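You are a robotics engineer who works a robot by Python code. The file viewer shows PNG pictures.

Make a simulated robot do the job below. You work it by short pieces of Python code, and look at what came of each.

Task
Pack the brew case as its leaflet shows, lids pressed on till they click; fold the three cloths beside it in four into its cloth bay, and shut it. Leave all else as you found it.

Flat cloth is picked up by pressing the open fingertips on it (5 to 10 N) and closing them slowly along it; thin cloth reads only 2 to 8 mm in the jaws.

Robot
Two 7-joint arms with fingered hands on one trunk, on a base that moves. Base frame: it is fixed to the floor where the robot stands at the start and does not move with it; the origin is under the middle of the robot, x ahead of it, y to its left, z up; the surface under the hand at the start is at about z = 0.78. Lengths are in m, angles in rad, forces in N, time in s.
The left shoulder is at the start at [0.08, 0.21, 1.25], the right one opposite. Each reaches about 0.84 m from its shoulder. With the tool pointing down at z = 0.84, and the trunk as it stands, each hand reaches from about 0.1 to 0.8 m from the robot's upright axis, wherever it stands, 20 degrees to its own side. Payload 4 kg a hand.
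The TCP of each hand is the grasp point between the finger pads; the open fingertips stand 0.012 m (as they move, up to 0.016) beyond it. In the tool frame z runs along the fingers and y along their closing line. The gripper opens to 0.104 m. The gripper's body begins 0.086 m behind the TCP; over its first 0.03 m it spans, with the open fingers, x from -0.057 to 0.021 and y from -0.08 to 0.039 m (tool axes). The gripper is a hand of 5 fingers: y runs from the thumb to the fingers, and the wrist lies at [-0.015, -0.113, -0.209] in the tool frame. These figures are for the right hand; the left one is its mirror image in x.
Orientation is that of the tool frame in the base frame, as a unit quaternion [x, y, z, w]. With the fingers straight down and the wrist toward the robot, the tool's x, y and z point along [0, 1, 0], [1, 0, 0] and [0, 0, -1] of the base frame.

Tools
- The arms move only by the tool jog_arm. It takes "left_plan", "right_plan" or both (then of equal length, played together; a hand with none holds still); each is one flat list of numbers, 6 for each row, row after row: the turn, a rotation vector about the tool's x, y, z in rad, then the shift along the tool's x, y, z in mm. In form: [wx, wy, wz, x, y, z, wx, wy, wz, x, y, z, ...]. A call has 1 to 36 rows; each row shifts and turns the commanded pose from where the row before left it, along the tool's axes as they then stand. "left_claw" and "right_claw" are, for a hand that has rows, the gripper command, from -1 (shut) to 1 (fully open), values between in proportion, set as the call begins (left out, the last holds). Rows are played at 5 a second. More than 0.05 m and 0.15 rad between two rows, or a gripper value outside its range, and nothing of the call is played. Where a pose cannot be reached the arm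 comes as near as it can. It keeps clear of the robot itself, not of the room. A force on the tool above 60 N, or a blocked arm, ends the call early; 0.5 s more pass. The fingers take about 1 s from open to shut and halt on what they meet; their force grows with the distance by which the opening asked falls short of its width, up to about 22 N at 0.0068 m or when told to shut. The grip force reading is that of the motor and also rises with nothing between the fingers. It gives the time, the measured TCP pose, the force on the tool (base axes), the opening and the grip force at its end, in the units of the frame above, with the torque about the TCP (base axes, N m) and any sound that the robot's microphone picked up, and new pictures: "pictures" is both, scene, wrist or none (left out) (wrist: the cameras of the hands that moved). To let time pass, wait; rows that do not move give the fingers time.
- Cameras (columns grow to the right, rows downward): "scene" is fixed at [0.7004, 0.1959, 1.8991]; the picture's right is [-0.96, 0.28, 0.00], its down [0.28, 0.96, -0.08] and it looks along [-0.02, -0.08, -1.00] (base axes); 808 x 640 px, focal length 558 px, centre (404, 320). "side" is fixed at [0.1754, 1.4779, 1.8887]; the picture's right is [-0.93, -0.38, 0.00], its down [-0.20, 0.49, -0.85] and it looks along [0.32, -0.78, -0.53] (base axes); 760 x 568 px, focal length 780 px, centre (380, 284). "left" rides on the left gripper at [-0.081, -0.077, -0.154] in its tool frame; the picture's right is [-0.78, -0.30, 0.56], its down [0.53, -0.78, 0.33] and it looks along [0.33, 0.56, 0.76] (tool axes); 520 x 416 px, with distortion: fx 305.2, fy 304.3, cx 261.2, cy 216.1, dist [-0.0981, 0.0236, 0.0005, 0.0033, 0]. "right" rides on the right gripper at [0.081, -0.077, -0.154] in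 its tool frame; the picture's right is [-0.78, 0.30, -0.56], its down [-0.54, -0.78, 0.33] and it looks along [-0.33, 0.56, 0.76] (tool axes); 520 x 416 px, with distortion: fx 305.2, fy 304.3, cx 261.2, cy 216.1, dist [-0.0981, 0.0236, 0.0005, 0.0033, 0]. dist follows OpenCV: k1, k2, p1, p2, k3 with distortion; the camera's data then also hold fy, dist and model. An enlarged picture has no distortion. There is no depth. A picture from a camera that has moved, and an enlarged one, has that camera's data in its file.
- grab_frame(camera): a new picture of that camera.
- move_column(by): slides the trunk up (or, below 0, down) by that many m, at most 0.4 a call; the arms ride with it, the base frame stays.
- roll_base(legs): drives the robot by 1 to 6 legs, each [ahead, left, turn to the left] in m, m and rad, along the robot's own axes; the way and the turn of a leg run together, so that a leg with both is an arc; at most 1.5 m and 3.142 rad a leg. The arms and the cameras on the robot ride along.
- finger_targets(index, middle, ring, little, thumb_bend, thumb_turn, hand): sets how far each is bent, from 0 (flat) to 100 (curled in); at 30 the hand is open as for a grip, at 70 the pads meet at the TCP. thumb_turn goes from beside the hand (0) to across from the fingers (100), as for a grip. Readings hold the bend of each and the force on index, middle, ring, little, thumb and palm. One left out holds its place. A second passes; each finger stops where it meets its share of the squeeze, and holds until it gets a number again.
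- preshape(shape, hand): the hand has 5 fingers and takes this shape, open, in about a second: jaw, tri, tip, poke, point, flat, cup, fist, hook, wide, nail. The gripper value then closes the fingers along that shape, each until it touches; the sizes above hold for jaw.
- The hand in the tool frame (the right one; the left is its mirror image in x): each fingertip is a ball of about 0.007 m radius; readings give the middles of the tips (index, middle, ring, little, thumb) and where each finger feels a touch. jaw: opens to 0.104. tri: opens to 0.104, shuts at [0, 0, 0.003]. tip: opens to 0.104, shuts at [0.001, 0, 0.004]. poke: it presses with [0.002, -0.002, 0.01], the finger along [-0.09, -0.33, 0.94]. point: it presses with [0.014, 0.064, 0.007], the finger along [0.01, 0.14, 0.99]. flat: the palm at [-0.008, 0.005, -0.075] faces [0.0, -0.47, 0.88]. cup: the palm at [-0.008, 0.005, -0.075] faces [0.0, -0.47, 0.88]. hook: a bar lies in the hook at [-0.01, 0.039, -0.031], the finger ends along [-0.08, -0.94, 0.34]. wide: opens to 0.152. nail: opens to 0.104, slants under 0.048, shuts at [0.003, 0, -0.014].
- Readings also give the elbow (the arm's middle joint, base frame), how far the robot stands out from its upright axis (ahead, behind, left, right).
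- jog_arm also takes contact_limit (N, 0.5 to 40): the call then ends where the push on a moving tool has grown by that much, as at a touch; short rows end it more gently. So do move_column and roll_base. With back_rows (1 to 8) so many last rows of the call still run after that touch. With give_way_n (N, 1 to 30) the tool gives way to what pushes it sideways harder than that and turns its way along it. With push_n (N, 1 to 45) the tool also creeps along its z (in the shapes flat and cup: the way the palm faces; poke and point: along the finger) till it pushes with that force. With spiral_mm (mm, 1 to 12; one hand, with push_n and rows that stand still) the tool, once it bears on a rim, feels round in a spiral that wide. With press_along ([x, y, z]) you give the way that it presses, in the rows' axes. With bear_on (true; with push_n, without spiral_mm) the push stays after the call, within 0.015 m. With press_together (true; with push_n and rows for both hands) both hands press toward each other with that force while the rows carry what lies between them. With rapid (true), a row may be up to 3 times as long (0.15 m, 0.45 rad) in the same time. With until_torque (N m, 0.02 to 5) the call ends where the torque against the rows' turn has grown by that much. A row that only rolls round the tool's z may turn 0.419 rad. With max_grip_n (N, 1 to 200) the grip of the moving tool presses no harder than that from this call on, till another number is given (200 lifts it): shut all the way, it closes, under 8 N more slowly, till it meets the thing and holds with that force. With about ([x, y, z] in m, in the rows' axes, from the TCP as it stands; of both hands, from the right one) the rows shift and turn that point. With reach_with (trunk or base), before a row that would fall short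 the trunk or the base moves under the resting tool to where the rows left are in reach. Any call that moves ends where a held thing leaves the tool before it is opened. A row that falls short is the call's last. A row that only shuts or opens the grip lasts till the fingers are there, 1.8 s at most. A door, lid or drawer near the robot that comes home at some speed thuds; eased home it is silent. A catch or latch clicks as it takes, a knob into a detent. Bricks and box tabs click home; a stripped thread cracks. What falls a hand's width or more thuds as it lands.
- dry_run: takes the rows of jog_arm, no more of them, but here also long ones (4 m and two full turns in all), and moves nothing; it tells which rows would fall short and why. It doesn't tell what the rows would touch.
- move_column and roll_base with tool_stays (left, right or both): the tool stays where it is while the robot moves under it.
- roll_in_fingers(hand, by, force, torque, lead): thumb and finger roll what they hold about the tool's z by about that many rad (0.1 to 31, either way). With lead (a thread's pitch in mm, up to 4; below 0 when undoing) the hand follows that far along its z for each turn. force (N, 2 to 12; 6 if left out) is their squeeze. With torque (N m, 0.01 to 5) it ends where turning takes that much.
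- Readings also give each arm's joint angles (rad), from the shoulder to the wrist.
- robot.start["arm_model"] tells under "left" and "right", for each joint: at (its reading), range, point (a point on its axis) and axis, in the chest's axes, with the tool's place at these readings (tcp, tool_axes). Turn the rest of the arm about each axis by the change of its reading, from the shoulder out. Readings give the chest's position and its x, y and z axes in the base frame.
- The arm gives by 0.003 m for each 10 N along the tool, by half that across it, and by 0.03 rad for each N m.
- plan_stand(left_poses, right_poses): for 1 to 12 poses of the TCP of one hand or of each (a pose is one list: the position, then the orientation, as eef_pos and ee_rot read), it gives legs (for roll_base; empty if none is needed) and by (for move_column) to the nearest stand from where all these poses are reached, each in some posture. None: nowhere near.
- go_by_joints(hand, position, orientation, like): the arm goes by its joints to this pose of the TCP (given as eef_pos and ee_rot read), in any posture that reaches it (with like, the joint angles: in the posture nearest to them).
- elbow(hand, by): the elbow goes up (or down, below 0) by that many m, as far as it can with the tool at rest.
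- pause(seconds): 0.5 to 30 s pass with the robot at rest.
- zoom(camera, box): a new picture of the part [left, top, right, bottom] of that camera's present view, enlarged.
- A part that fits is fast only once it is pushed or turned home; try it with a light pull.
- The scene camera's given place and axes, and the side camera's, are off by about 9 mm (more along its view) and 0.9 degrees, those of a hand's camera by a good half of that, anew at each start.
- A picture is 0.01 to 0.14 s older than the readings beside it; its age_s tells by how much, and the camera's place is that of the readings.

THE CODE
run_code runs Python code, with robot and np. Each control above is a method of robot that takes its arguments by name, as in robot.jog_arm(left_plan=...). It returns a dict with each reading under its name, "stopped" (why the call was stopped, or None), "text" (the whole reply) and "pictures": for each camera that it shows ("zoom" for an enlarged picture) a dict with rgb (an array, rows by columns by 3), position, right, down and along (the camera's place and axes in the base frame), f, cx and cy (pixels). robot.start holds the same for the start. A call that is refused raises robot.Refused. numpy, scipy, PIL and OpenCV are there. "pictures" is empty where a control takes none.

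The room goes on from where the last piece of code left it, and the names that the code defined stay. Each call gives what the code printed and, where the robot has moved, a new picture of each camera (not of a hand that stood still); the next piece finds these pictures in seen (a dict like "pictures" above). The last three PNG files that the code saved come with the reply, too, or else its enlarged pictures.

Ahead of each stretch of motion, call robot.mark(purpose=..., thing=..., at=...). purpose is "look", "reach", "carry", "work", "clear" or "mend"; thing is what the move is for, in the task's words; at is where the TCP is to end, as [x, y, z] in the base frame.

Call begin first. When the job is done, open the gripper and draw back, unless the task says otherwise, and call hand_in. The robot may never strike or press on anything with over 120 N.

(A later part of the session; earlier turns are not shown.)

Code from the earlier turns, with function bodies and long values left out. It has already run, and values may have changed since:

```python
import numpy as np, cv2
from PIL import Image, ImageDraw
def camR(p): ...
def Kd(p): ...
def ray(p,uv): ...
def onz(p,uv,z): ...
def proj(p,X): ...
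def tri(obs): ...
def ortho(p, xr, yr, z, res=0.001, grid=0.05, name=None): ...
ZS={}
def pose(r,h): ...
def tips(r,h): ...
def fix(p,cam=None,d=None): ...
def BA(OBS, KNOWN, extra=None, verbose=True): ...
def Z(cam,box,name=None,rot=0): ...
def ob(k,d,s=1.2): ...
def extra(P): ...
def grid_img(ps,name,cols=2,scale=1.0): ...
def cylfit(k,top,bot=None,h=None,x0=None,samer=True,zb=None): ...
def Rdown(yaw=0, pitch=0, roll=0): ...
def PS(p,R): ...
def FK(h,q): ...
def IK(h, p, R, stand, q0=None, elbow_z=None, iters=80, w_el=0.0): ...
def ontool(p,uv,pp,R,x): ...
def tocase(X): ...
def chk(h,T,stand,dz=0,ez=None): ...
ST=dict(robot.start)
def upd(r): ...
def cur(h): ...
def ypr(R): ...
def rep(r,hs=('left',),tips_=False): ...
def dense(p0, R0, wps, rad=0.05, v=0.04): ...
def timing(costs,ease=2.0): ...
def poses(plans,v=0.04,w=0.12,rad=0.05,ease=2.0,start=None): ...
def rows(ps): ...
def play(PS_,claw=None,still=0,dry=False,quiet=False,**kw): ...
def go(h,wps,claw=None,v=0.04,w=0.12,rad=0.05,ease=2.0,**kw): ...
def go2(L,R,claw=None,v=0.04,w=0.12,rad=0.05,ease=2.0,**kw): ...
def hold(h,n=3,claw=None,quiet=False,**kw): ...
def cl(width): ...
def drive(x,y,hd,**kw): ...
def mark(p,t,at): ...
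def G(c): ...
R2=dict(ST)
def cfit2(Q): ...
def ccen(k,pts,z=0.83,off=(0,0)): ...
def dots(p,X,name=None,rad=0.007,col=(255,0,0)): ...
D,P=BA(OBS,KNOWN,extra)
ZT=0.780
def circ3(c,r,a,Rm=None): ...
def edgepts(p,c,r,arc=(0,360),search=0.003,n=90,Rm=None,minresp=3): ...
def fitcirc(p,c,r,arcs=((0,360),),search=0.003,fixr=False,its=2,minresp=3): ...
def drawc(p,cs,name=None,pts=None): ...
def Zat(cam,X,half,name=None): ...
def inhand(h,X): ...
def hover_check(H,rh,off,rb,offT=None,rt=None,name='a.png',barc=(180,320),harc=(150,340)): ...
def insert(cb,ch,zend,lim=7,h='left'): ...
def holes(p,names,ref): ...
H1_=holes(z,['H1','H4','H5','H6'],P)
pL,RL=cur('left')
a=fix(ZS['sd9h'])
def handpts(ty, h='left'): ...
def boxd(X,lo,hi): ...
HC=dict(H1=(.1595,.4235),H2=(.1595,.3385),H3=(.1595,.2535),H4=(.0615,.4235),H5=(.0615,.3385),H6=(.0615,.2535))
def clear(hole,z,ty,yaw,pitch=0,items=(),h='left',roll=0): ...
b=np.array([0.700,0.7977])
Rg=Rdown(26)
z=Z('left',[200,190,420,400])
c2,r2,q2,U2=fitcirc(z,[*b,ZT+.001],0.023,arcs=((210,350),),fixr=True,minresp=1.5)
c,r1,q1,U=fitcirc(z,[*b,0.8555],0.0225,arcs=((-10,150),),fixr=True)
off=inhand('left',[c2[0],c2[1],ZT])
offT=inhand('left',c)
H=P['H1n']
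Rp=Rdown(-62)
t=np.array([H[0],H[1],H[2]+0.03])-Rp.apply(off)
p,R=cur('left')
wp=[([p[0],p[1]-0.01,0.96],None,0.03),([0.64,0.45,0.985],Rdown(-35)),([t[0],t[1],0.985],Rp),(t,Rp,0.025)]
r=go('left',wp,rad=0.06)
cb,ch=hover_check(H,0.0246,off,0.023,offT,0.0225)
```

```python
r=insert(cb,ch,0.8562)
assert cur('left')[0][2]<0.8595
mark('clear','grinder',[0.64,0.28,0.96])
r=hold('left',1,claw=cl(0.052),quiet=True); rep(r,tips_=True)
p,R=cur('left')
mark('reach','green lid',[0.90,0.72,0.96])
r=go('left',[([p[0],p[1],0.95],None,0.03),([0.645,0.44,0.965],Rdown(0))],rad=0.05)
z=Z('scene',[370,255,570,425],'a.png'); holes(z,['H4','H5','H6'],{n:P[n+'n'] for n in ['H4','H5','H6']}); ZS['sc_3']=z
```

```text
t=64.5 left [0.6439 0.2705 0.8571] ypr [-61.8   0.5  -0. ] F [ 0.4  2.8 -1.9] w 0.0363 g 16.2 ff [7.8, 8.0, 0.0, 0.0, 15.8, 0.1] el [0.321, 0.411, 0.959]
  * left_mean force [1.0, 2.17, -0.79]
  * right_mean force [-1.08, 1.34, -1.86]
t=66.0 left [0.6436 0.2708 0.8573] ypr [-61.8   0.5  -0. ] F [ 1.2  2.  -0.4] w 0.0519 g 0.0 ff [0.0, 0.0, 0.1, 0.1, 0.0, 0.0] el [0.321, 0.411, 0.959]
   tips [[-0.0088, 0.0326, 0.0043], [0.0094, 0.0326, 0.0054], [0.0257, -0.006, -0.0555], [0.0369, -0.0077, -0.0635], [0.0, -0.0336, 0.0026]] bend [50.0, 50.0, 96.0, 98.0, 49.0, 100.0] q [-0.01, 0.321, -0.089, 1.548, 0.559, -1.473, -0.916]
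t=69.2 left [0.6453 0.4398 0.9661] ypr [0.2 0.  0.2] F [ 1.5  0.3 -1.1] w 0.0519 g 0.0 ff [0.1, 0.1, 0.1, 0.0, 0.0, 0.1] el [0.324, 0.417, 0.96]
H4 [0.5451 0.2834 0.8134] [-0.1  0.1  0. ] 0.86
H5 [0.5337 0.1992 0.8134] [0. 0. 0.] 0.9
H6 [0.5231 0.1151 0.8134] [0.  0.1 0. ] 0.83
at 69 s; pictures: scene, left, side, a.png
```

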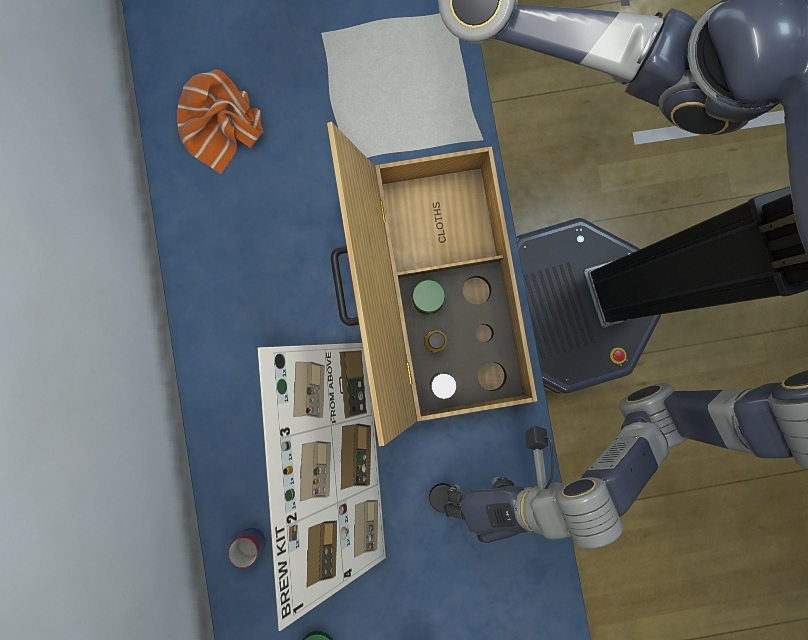

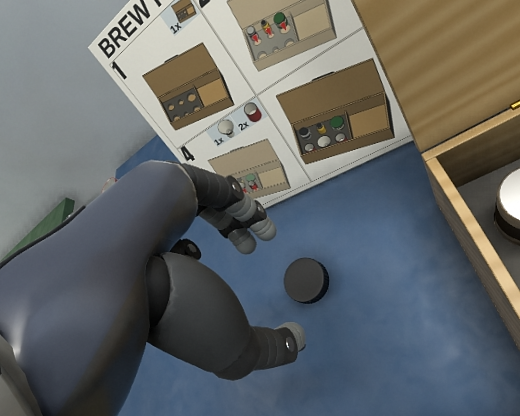

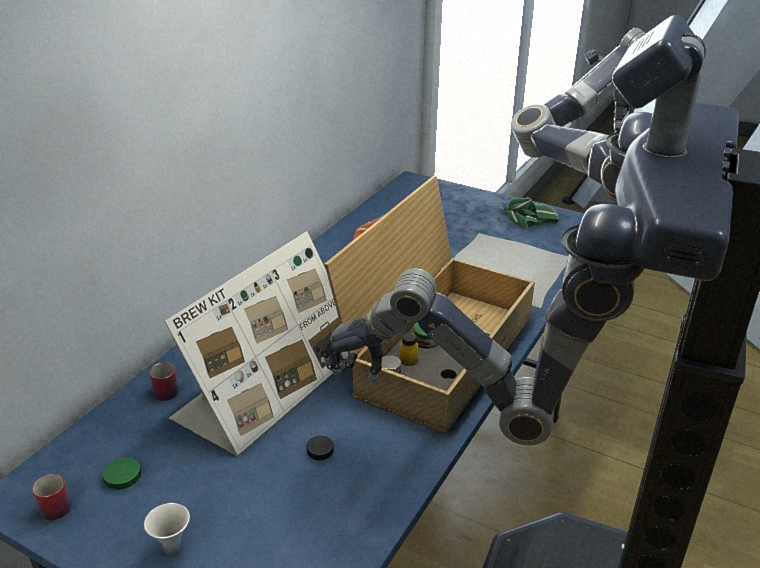

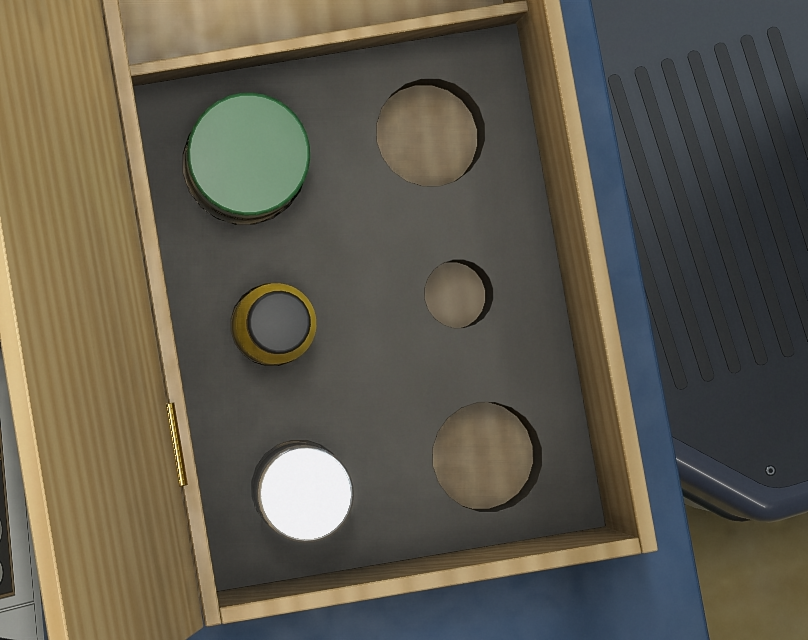

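```python
z=Zat('scene',[0.62,0.103,0.849],0.05); cB,rB,q,U=fitcirc(z,[0.620,0.102,0.849],0.031,search=0.004); print(cB,rB,q); a=drawc(z,[(cB,rB)]); ZS['sc_bt']=z
z=Zat('scene',[0.642,0.271,0.865],0.05); cG,rG,q,U=fitcirc(z,[0.642,0.271,0.865],0.0225,search=0.004); print(cG,rG,q); b_=drawc(z,[(cG,rG)]); ZS['sc_gt']=z
grid_img([a,b_],'a.png',scale=0.8)
r=drive(0.37,0.47,0.0)
b=np.array([1.0205,0.6889]); Rg=Rdown(-12)
t=np.r_[b,0.7925]-Rg.apply([0.0003,0.0,0])
wp=[([t[0]-0.02,t[1]+0.005,0.91],Rg),([t[0],t[1],0.83],Rg,0.025)]
go('left',wp+[(t,Rg)],dry=True)
mark('reach','green lid',t)
r=go('left',wp,claw=cl(0.088))
z=Z('left',[210,200,420,400]); c,r_,q,U=fitcirc(z,[*b,0.794],0.0338); print(c,r_,q); drawc(z,[(c,r_)],'b.png')
```

```text
[0.6195 0.1018 0.849 ] 0.02940541376205648 1.0
[0.6425 0.2711 0.865 ] 0.022150465621093917 0.9
base [0.3718, 0.4716, -0.003] None
dry 10 rows: every row is in reach
t=74.5 left [1.0206 0.6882 0.8298] ypr [-12.1  -0.1   0.1] F [ 3.2  0.8 -1.1] w 0.0893 g 0.0 ff [0.0, 0.0, 0.0, 0.0, 0.0, 0.1] el [0.615, 0.695, 0.998]
[1.021  0.6898 0.794 ] 0.03371067070417912 0.9888888888888889
at 74 s; pictures: scene, right, left, side, a.png, b.png
```

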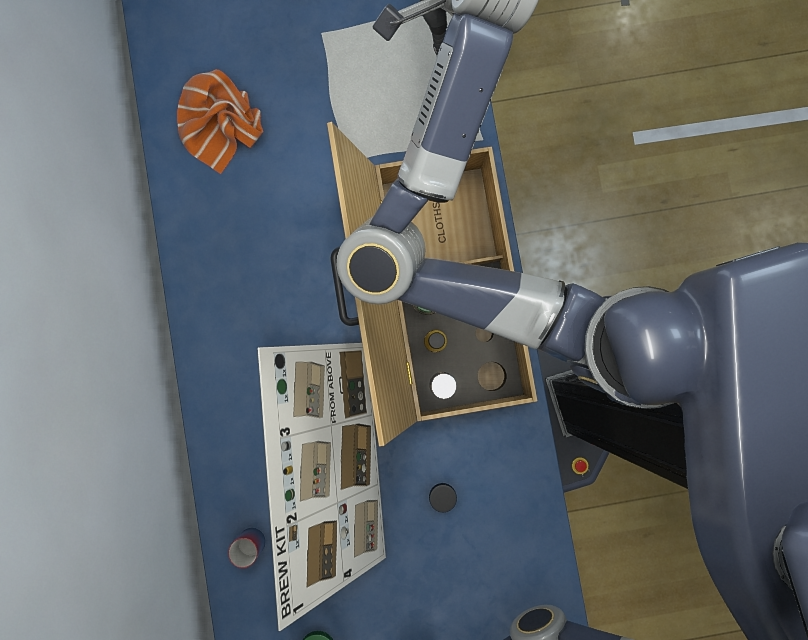

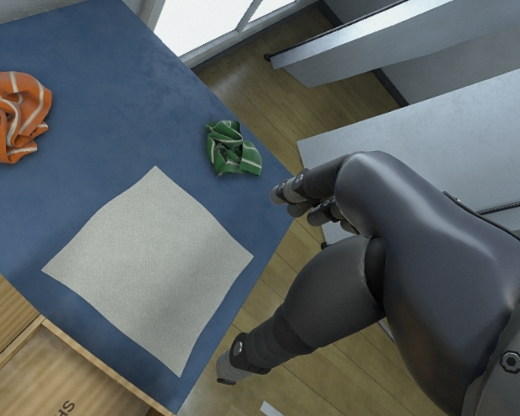

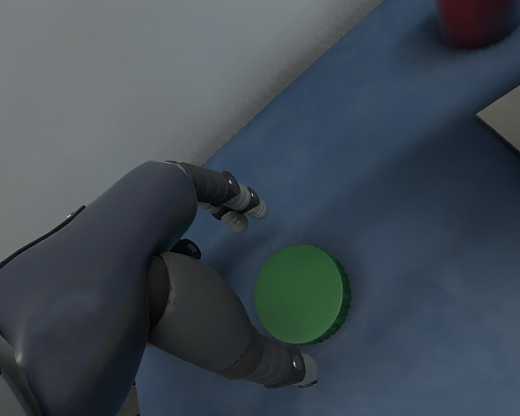

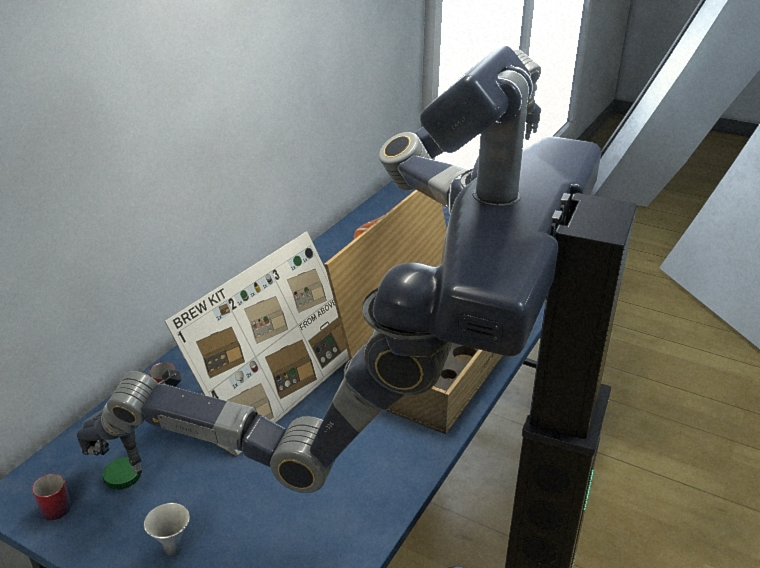

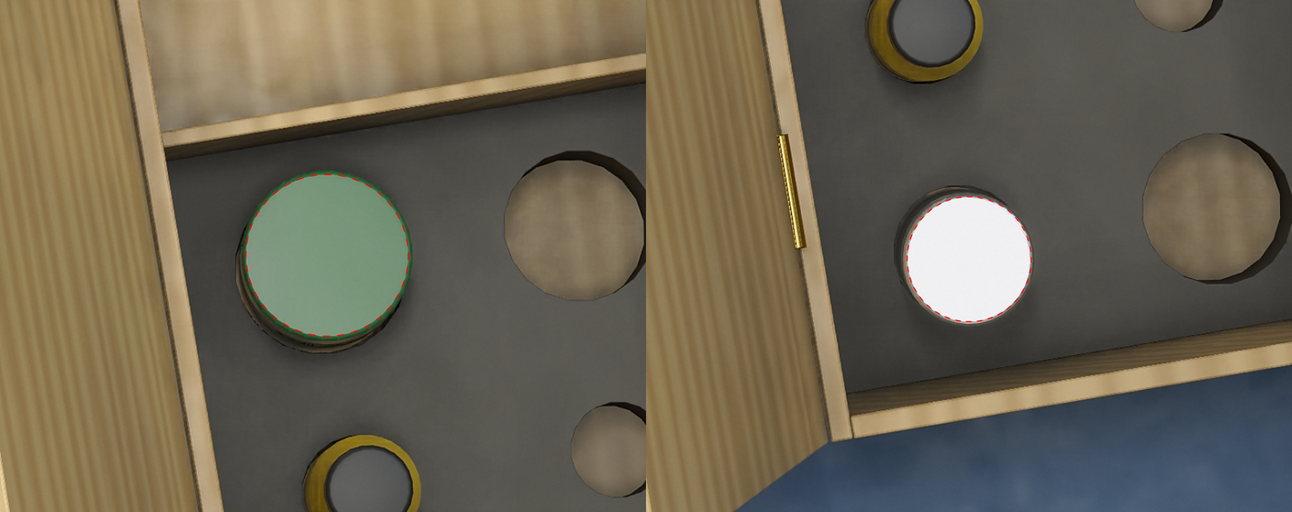

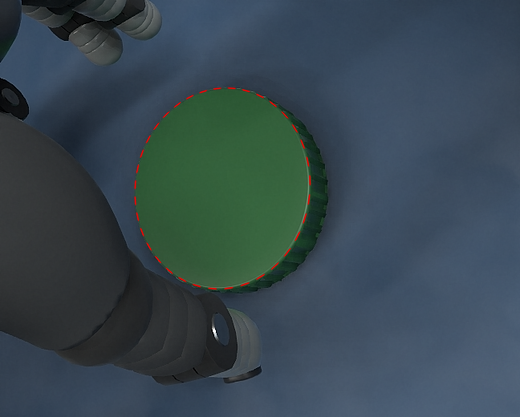

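```python
t=np.array([1.0207,0.6892,0.7895])
r=go('left',[([t[0],t[1],0.80],Rg,0.02,0)],ease=1,quiet=True)
r=go('left',[(t,Rg,0.003)],ease=0,contact_limit=5); print(r['text'][:300])
rep(r,tips_=True)
```

```text
t=76.4 left [1.0218 0.6885 0.791 ] ypr [-12.1   0.1   0.1] F [1.3 1.8 1.9] w 0.0891 g 0.0 ff [0.0, 2.6, 0.0, 0.1, 0.0, 0.0] el [0.612, 0.695, 0.996]
   off target left [ 1.1 -0.7  1.5]
clock: 76.4
left_eef_pos: [1.0218, 0.6885, 0.791]
left_ee_rot: [0.778, 0.629, 0.001, 0.0]
left_contact_force: [1.3, 1.8, 1.9]
left_moment: [-0.32, 0.12, -0.27]
left_grip_width: 0.0891
left_grip_force: 0.0
left_shape: tri
left_bend: [36.0, 36.0, 95.0, 96.0, 35.0, 98.0]
left_finger forces: [0.0, 2.6, 
t=76.4 left [1.0218 0.6885 0.791 ] ypr [-12.1   0.1   0.1] F [1.3 1.8 1.9] w 0.0891 g 0.0 ff [0.0, 2.6, 0.0, 0.1, 0.0, 0.0] el [0.612, 0.695, 0.996]
   tips [[-0.0094, 0.051, 0.004], [0.0082, 0.0506, 0.004], [0.0248, -0.0073, -0.0549], [0.036, -0.0079, -0.0622], [0.0007, -0.0521, 0.0021]] bend [36.0, 36.0, 95.0, 96.0, 35.0, 98.0] q [0.087, 0.634, 0.031, 0.887, 0.223, -0.908, -0.41]
at 76 s; pictures: scene, left, side
```

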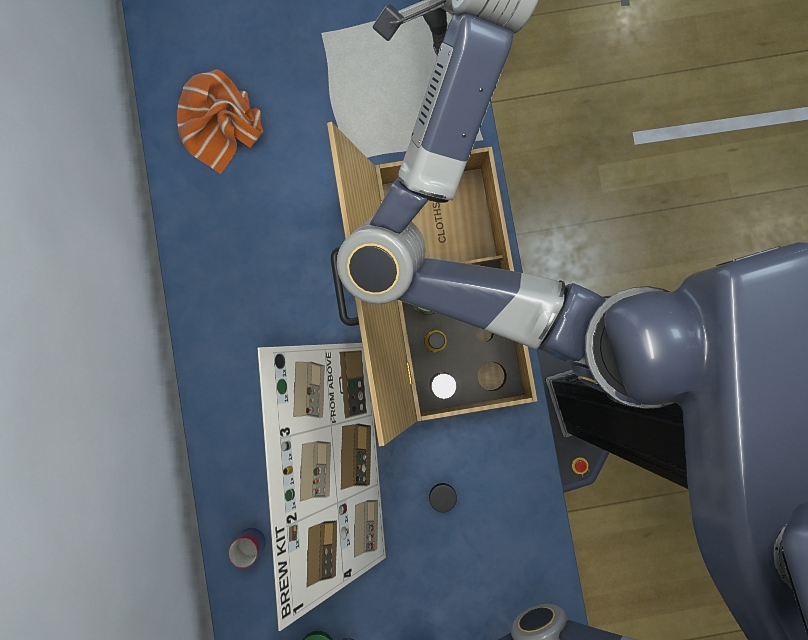

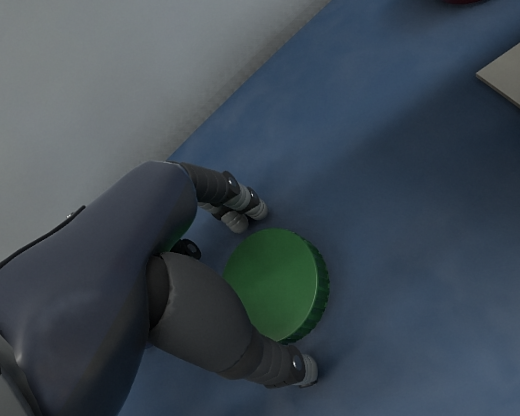

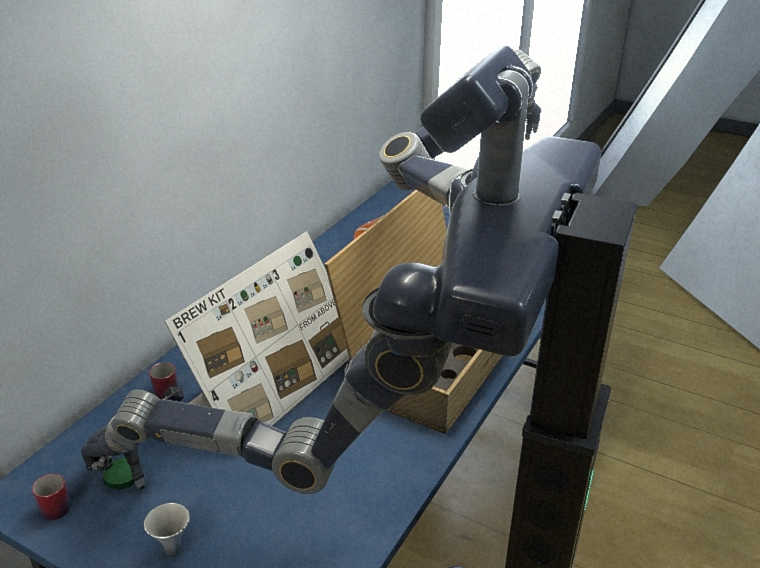

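```python
print([(y,clear('H3',.851,.044,y,0,[('H2',.02,.877)])) for y in [30,35,40,45,50,55,60]])
r=upd(robot.jog_arm(left_plan=[0,0,0,0,0,-1.8],left_claw=-1,max_grip_n=12)); 
if ST['left_grip_force']<8: r=hold('left',3,quiet=True)
rep(r,tips_=True)
z=Z('left',[210,200,420,400]); y=ypr(cur('left')[1])[0]
c,r_,q,U=fitcirc(z,[1.021,0.69,0.794],0.0337,arcs=((y-50,y+130),),fixr=True); print(c,r_,q); drawc(z,[(c,r_)],'b.png',U)
offT=inhand('left',c); print(offT)
```

```text
[(30, 'back -4.1'), (35, 'back -0.7'), (40, 'back 3.1'), (45, 'back 5.6'), (50, 'div 6.3'), (55, 'div 4.0'), (60, 'div 2.0')]
  * left_mean force [0.8, 1.07, 0.2]
  * right_mean force [-0.34, 1.59, -2.02]
t=78.3 left [1.0207 0.689  0.7914] ypr [-12.   -0.    0.2] F [ 0.3  1.2 -0.3] w 0.062 g 12.3 ff [4.5, 5.7, 0.0, 0.0, 9.9, 0.0] el [0.612, 0.695, 0.996]
   tips [[-0.0092, 0.0352, 0.0037], [0.0095, 0.0361, 0.0051], [0.0249, -0.0083, -0.0581], [0.0358, -0.0076, -0.0646], [-0.0017, -0.0402, 0.0031]] bend [48.0, 48.0, 97.0, 98.0, 45.0, 99.0] q [0.087, 0.632, 0.031, 0.892, 0.222, -0.915, -0.407]
[1.021  0.6905 0.794 ] 0.033700165253345425 1.0
[ 0.0015 -0.     -0.0026]
at 78 s; pictures: scene, left, side, b.png
```

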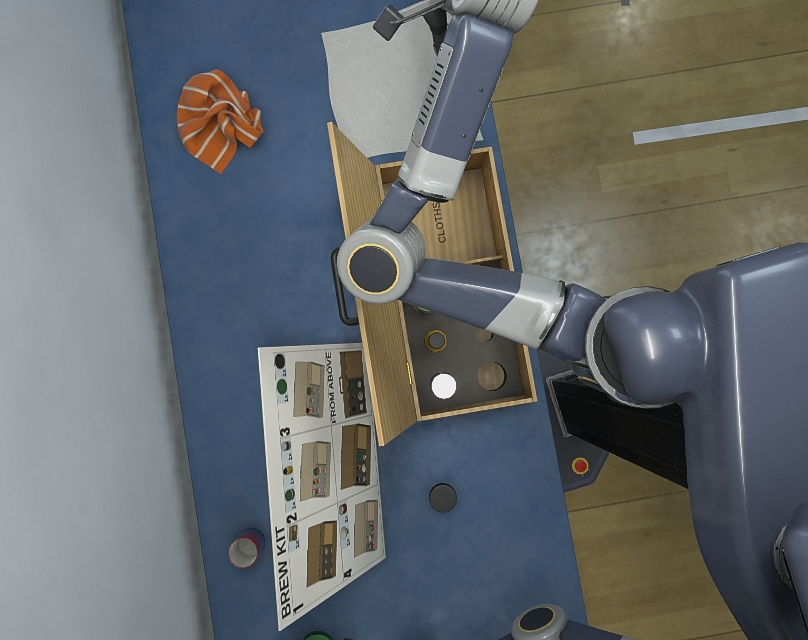

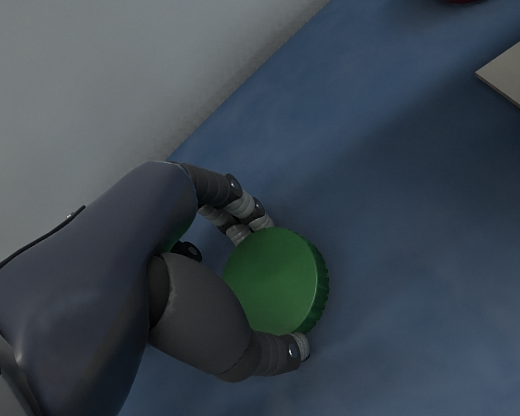

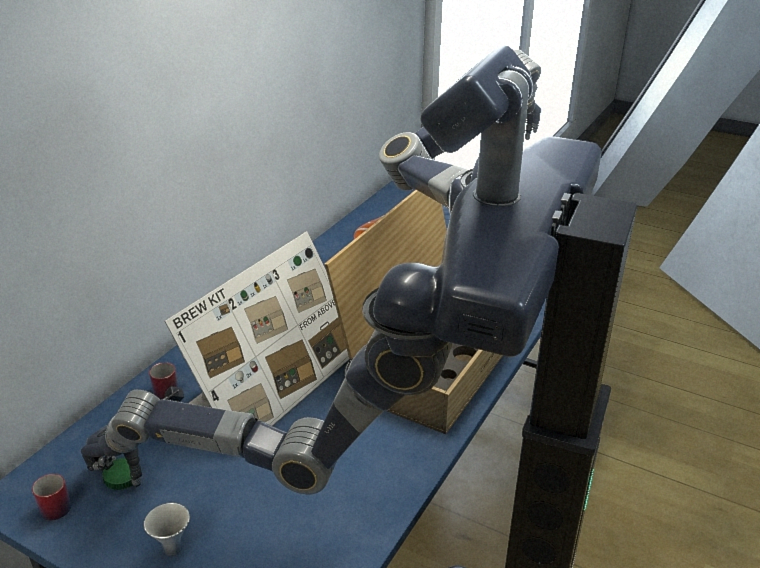

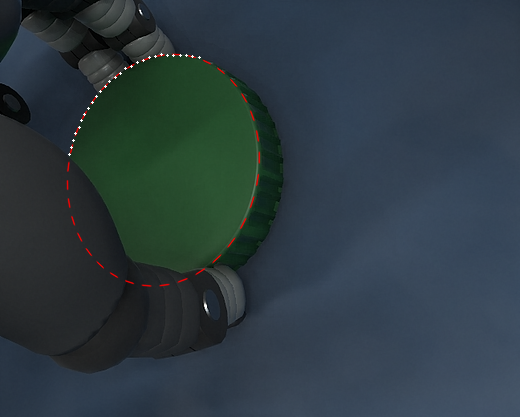

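```python
offT=np.array([0.0009,0.0,-0.0026]); offG0=offT.copy()
mark('carry','green lid',[cB[0],cB[1],0.852])
p,R=cur('left')
r=go('left',[([p[0]-0.005,p[1],0.91],None,0.03),([0.85,0.70,0.97],Rdown(10))],rad=0.07)
r=drive(0.16,0.17,0.0)
Rp=Rdown(40); t=np.array([cB[0]+0.0005,cB[1]+0.0008,0.849+0.014+0.032])-Rp.apply(offT)
wp=[([0.605,0.26,0.97],Rdown(27)),([t[0],t[1],0.96],Rp),(t,Rp,0.025)]
go('left',wp,dry=True)
r=go('left',wp,rad=0.06)
def lid_check(offT,rl,cT,rt,hl=0.014,name='a.png'):
    z=Z('left',[200,200,420,400]); p,R=cur('left'); y=ypr(R)[0]
    ct,_,qt,U=fitcirc(z,p+R.apply(offT),rl,arcs=((y-50,y+130),),fixr=True)
    cb,_,qb,U2=fitcirc(z,p+R.apply(offT)-[0,0,hl],rl+0.0003,arcs=((y+200,y+310),),fixr=True)
    cj,_,qj,U3=fitcirc(z,cT,rt,arcs=((y+170,y+320),),fixr=True,search=0.0025)
    print('lid top',ct,round(qt,2),'lid bottom',cb,round(qb,2),'pred',p+R.apply(offT),'jar',cj,round(qj,2),'pred',cT)
    Image.fromarray(drawc(z,[(ct,rl),(cb,rl),(cj,rt)],pts=np.r_[U,U2,U3])).resize((1040,832),Image.LANCZOS).save(name)
    return ct,cb,cj,z
ct,cb,cj,z=lid_check(offT,0.0337,cB,0.0298)
```

```text
t=81.4 left [0.8504 0.6998 0.9693] ypr [ 9.9 -0.1 -0.2] F [ 0.7 -1.8 -1.3] w 0.0601 g 12.1 ff [4.9, 5.6, 0.1, 0.1, 10.6, 0.0] el [0.529, 0.683, 0.96]
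base [0.1592, 0.1642, 0.006] None
dry 12 rows: every row is in reach
t=87.2 left [0.6212 0.1017 0.8916] ypr [40.1  0.1  0. ] F [-0.2  0.2 -0.4] w 0.0603 g 12.0 ff [5.1, 5.6, 0.1, 0.0, 10.6, 0.1] el [0.36, 0.272, 0.997]
lid top [0.6197 0.1018 0.8942] 0.82 lid bottom [0.6197 0.1009 0.8802] 0.96 pred [0.6206 0.1024 0.8942] jar [0.6209 0.1021 0.849 ] 0.86 pred [0.6195 0.1018 0.849 ]
at 87 s; pictures: scene, right, left, side, a.png
```

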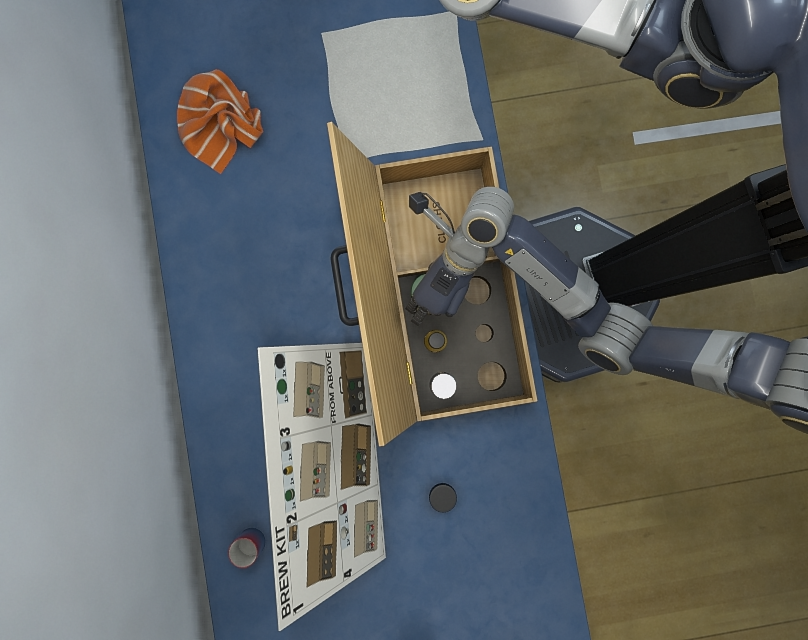

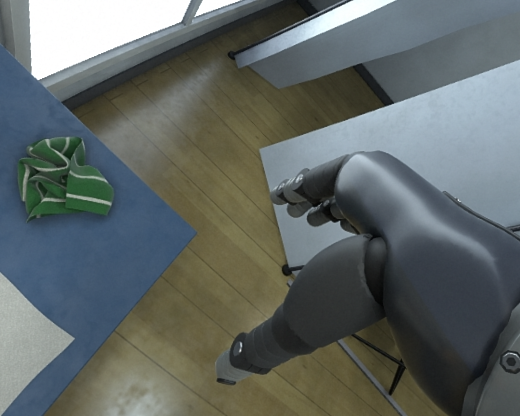

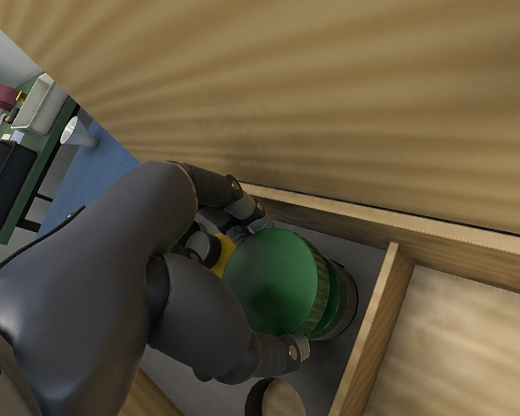

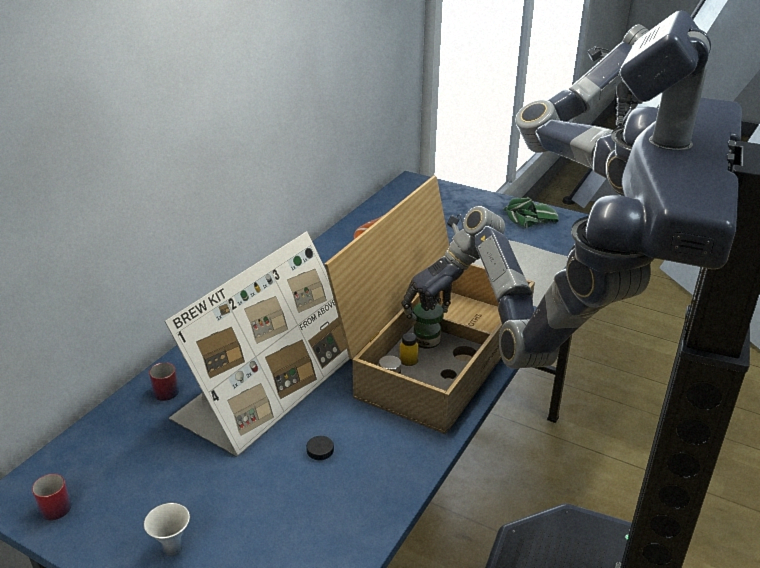

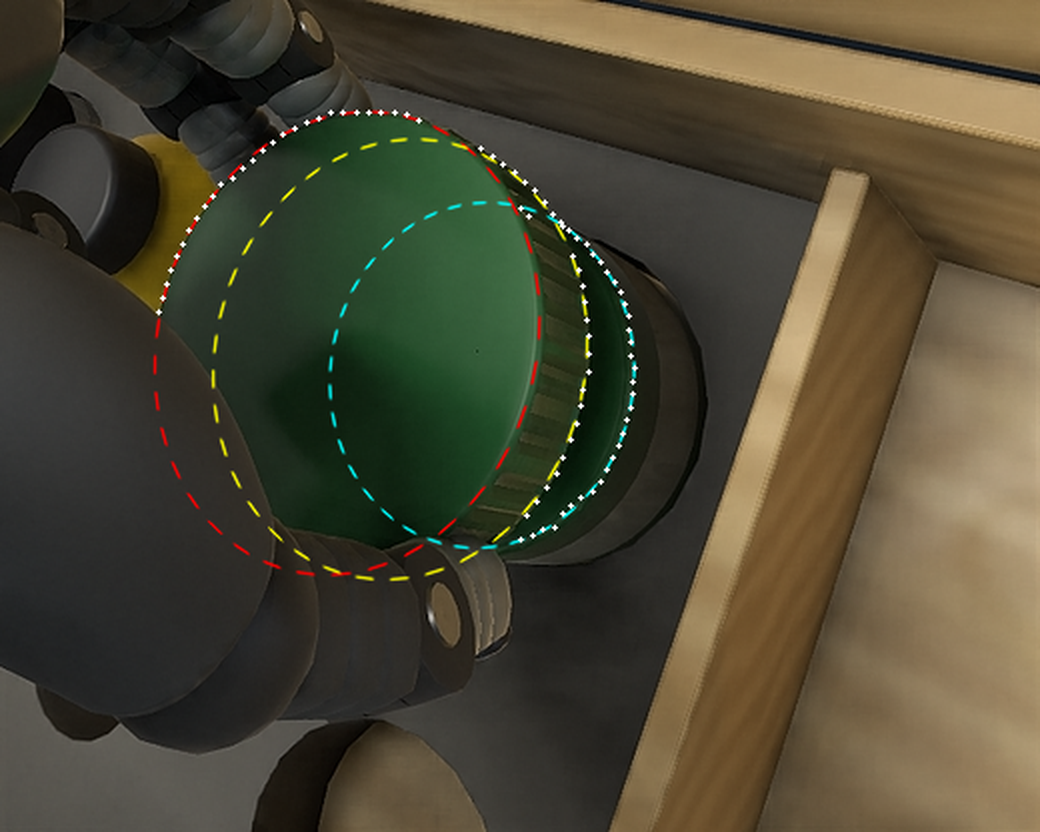

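```python
p,R=cur('left'); t=p+[0.001,0.001,0]
r=go('left',[([t[0],t[1],0.868],None,0.01,0.002),([t[0],t[1],0.846],None,0.003)],ease=1,contact_limit=6); rep(r,tips_=True)
print([l for l in r['text'].split('\n') if not l.startswith(('left_','right_'))])
Z('left',[200,200,420,400],'a.png')
```

```text
STOPPED: stopped in row 11 (left hand): the force on the tool changed by as much as was asked; the commanded pose now lies on the row's line, as far along as the tool got
t=90.5 left [0.6222 0.1029 0.8495] ypr [40.1  0.3 -0. ] F [-0.5  0.3  4.2] w 0.0598 g 12.3 ff [5.7, 5.5, 0.1, 0.1, 11.4, 0.0] el [0.352, 0.28, 0.99]
   off target left [0.  0.2 3.5]
STOPPED: stopped in row 11 (left hand): the force on the tool changed by as much as was asked; the commanded pose now lies on the row's line, as far along as the tool got
t=90.5 left [0.6222 0.1029 0.8495] ypr [40.1  0.3 -0. ] F [-0.5  0.3  4.2] w 0.0598 g 12.3 ff [5.7, 5.5, 0.1, 0.1, 11.4, 0.0] el [0.352, 0.28, 0.99]
   tips [[-0.0089, 0.0352, 0.0041], [0.0095, 0.0361, 0.0051], [0.0252, -0.004, -0.0656], [0.0361, -0.0049, -0.0707], [-0.0003, -0.0401, 0.0037]] bend [49.0, 48.0, 100.0, 100.0, 46.0, 99.0] q [-0.74, 0.588, -0.215, 1.162, -0.538, -1.74, 1.52]
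['clock: 90.5', "left joints allow a turn about the tool's z of: [3.665, -1.222]", 'trunk travel left (down, up): [-0.625, 0.215]', 'robot x, y, heading: [0.1592, 0.1642, 0.006]', 'stands out: [0.52, 0.27, 0.3, 0.77]', 'chest position: [0.1605, 0.1644, 1.2499]', 'chest axes: [[1.0, 0.0053, -0.0018], [-0.0053, 1.0, 0.0019], [0.0018, -0.0019, 1.0]]', "stopped in row 11 (left hand): the force on the tool changed by as much as was asked; the commanded pose now lies on the row's line, as far along as the tool got"]
at 91 s; pictures: scene, left, side, a.png
```

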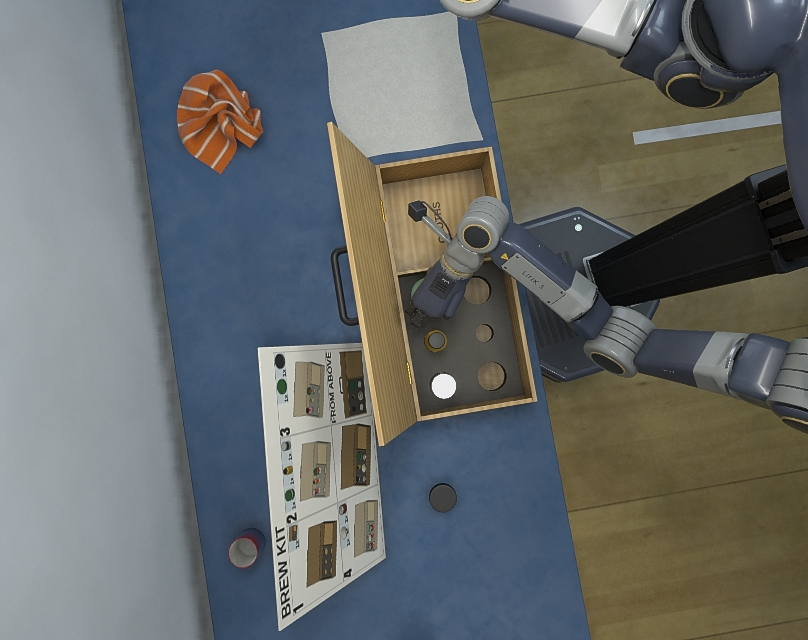

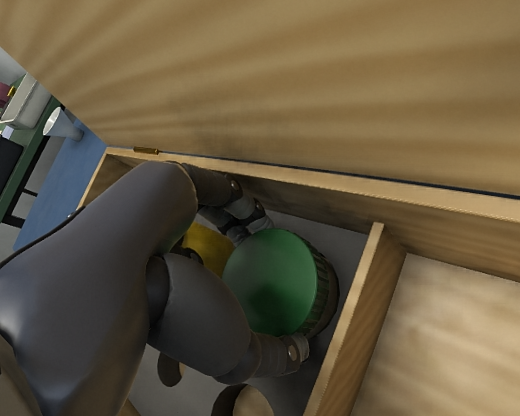

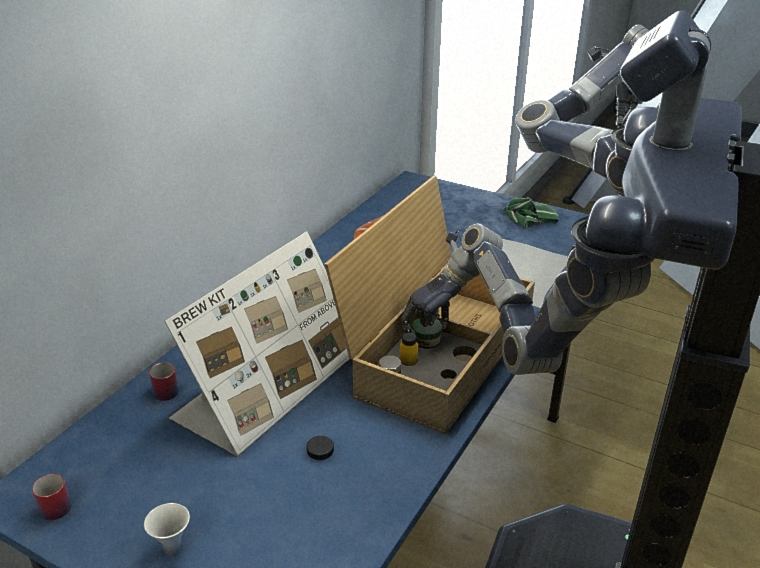

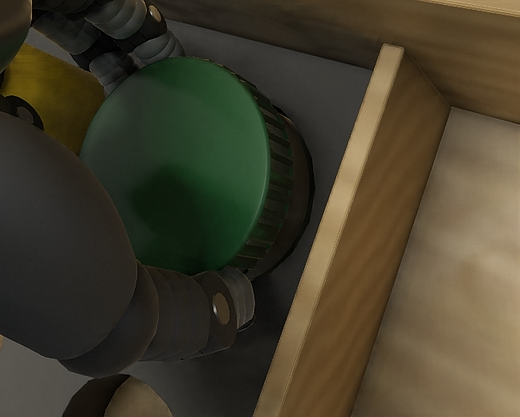

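```python
def extra_txt(r): print([l for l in r['text'].split('\n') if not l.startswith(('left_','right_','trunk','robot x','stands','chest','clock','left joints','right joints'))])
mark('work','green lid',[0.622,0.103,0.847])
r=hold('left',6,claw=-1,max_grip_n=200,push_n=18); extra_txt(r); print(ST['left_fingertips'])
Z('left',[200,200,420,400],'a.png')
```

```text
* left_mean force [-2.42, 2.1, 13.53]
  * right_mean force [0.69, 0.73, -3.19]
  * heard snap
t=91.9 left [0.6227 0.1026 0.8466] ypr [40.2  0.4 -0.3] F [-4.3  3.7 19. ] w 0.0559 g 22.3 ff [9.8, 12.3, 0.1, 0.0, 22.7, 0.1] el [0.352, 0.279, 0.99]
['heard: snap']
[[-0.0087, 0.0337, 0.0044], [0.0083, 0.0344, 0.0046], [0.0252, -0.004, -0.0656], [0.0361, -0.0049, -0.0707], [-0.0003, -0.0401, 0.0037]]
at 92 s; pictures: scene, left, side, a.png
```

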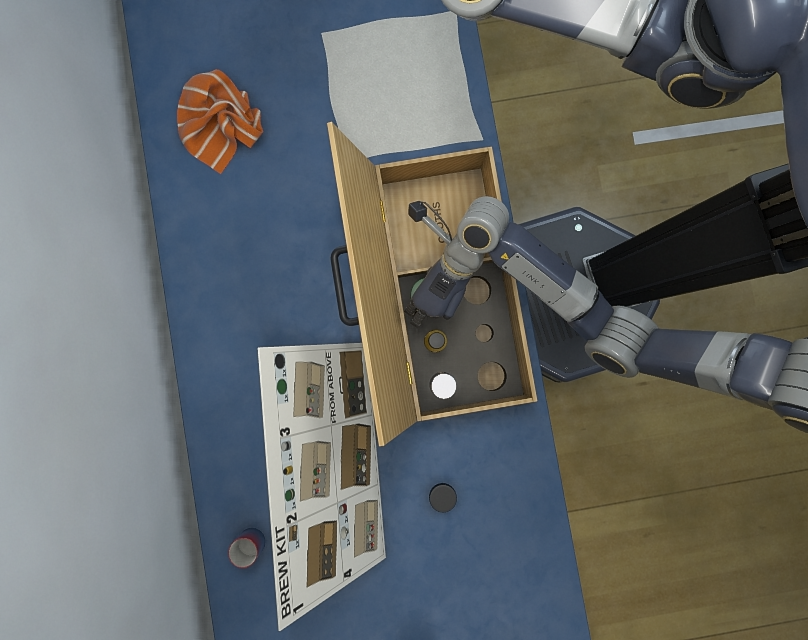

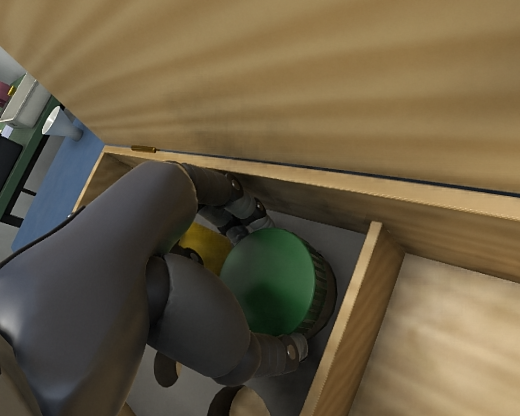

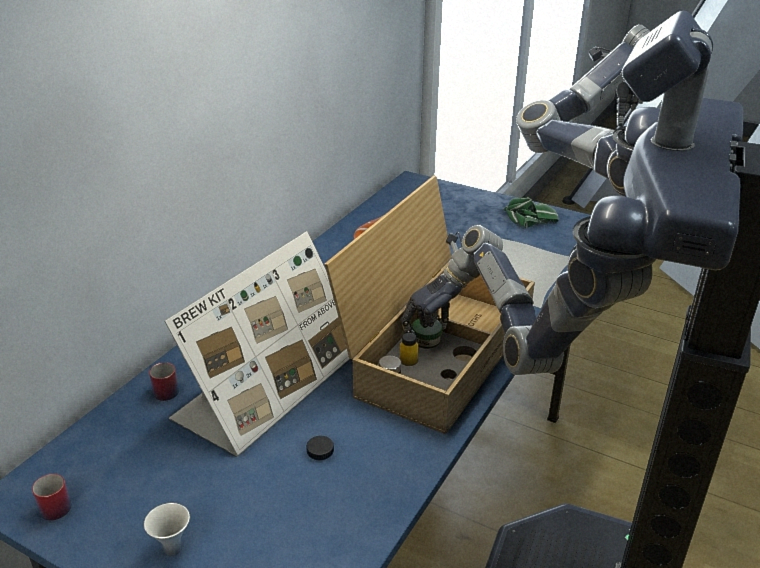

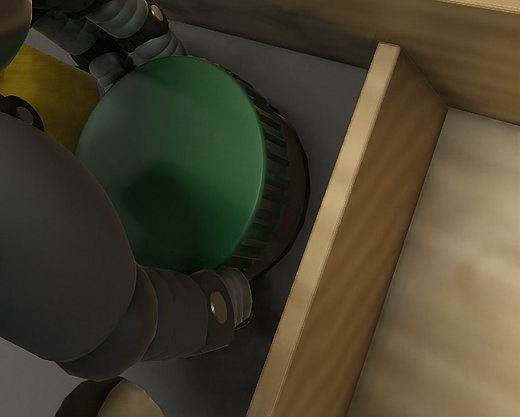

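```python
z0=Z('left',[280,230,370,330])
r=upd(robot.jog_arm(left_plan=[0,0,0,0,0,-6,0,0,0,0,0,-7])); rep(r); extra_txt(r)
z1=Z('left',[280,230,370,330]); s1=Z('side',[400,305,460,355])
g=lambda p:np.clip(255*(p['rgb']/255.)**0.55,0,255).astype(np.uint8)
grid_img([g(z0),g(z1),g(s1)],'a.png',cols=3)
```

```text
t=92.8 left [0.6219 0.1029 0.8506] ypr [40.1  0.1  0. ] F [ 1.1  4.1 -2.8] w 0.0554 g 22.4 ff [10.2, 11.8, 0.1, 0.0, 21.2, 0.1] el [0.352, 0.279, 0.99]
[]
at 93 s; pictures: scene, left, side
```

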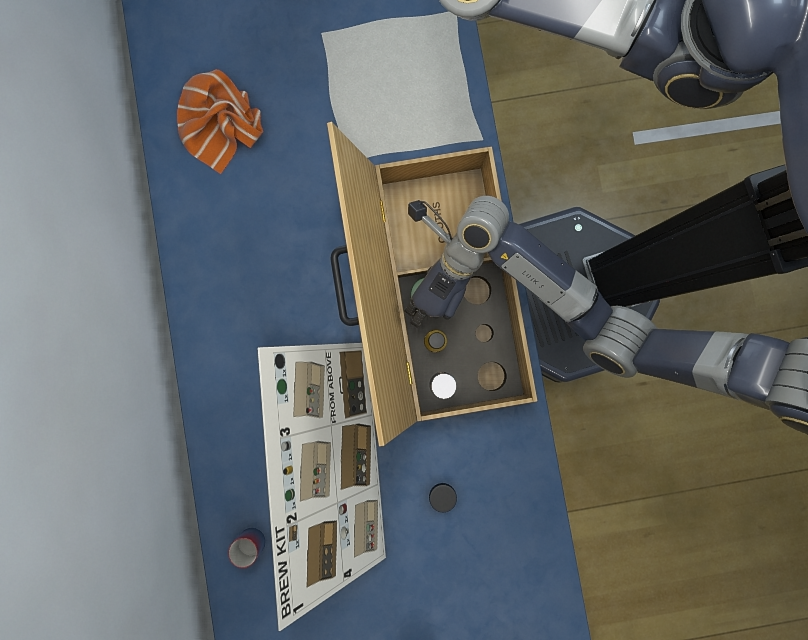

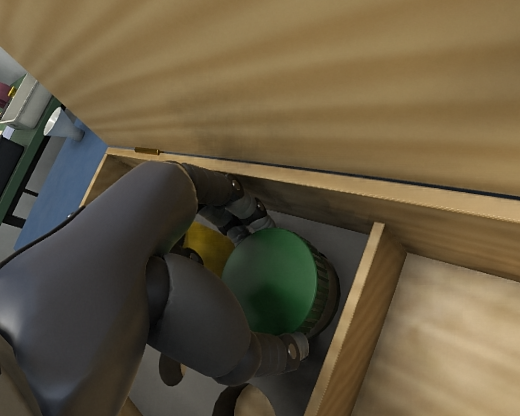

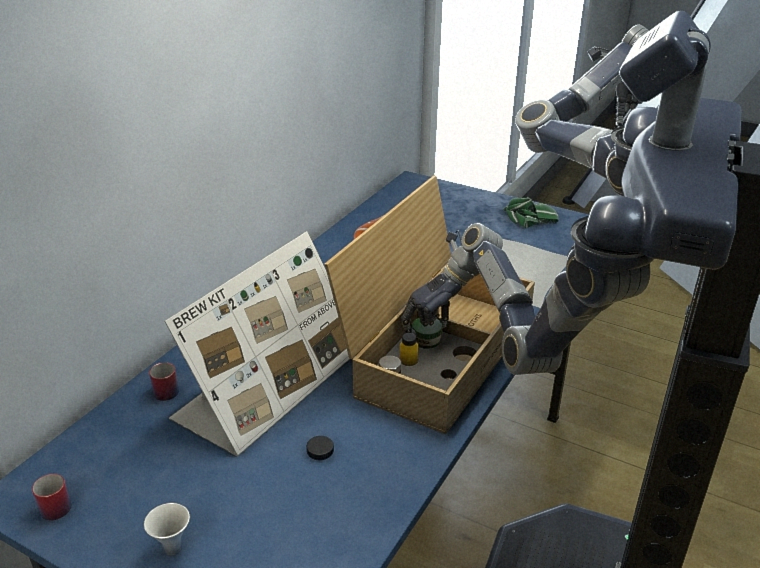

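```python
r=upd(robot.jog_arm(left_plan=[0,0,0,0,0,-6])); rep(r); extra_txt(r)
z2=Z('left',[280,230,370,330]); s2=Z('side',[400,305,460,355])
grid_img([g(z1),g(z2),g(s1),g(s2)],'chk.png',cols=2)
```

```text
t=93.5 left [0.622  0.1028 0.8573] ypr [40.1  0.1  0. ] F [ 0.9  2.1 -3.3] w 0.055 g 21.9 ff [10.0, 11.8, 0.1, 0.0, 21.4, 0.0] el [0.353, 0.278, 0.991]
[]
at 94 s; pictures: scene, left, side, chk.png
```

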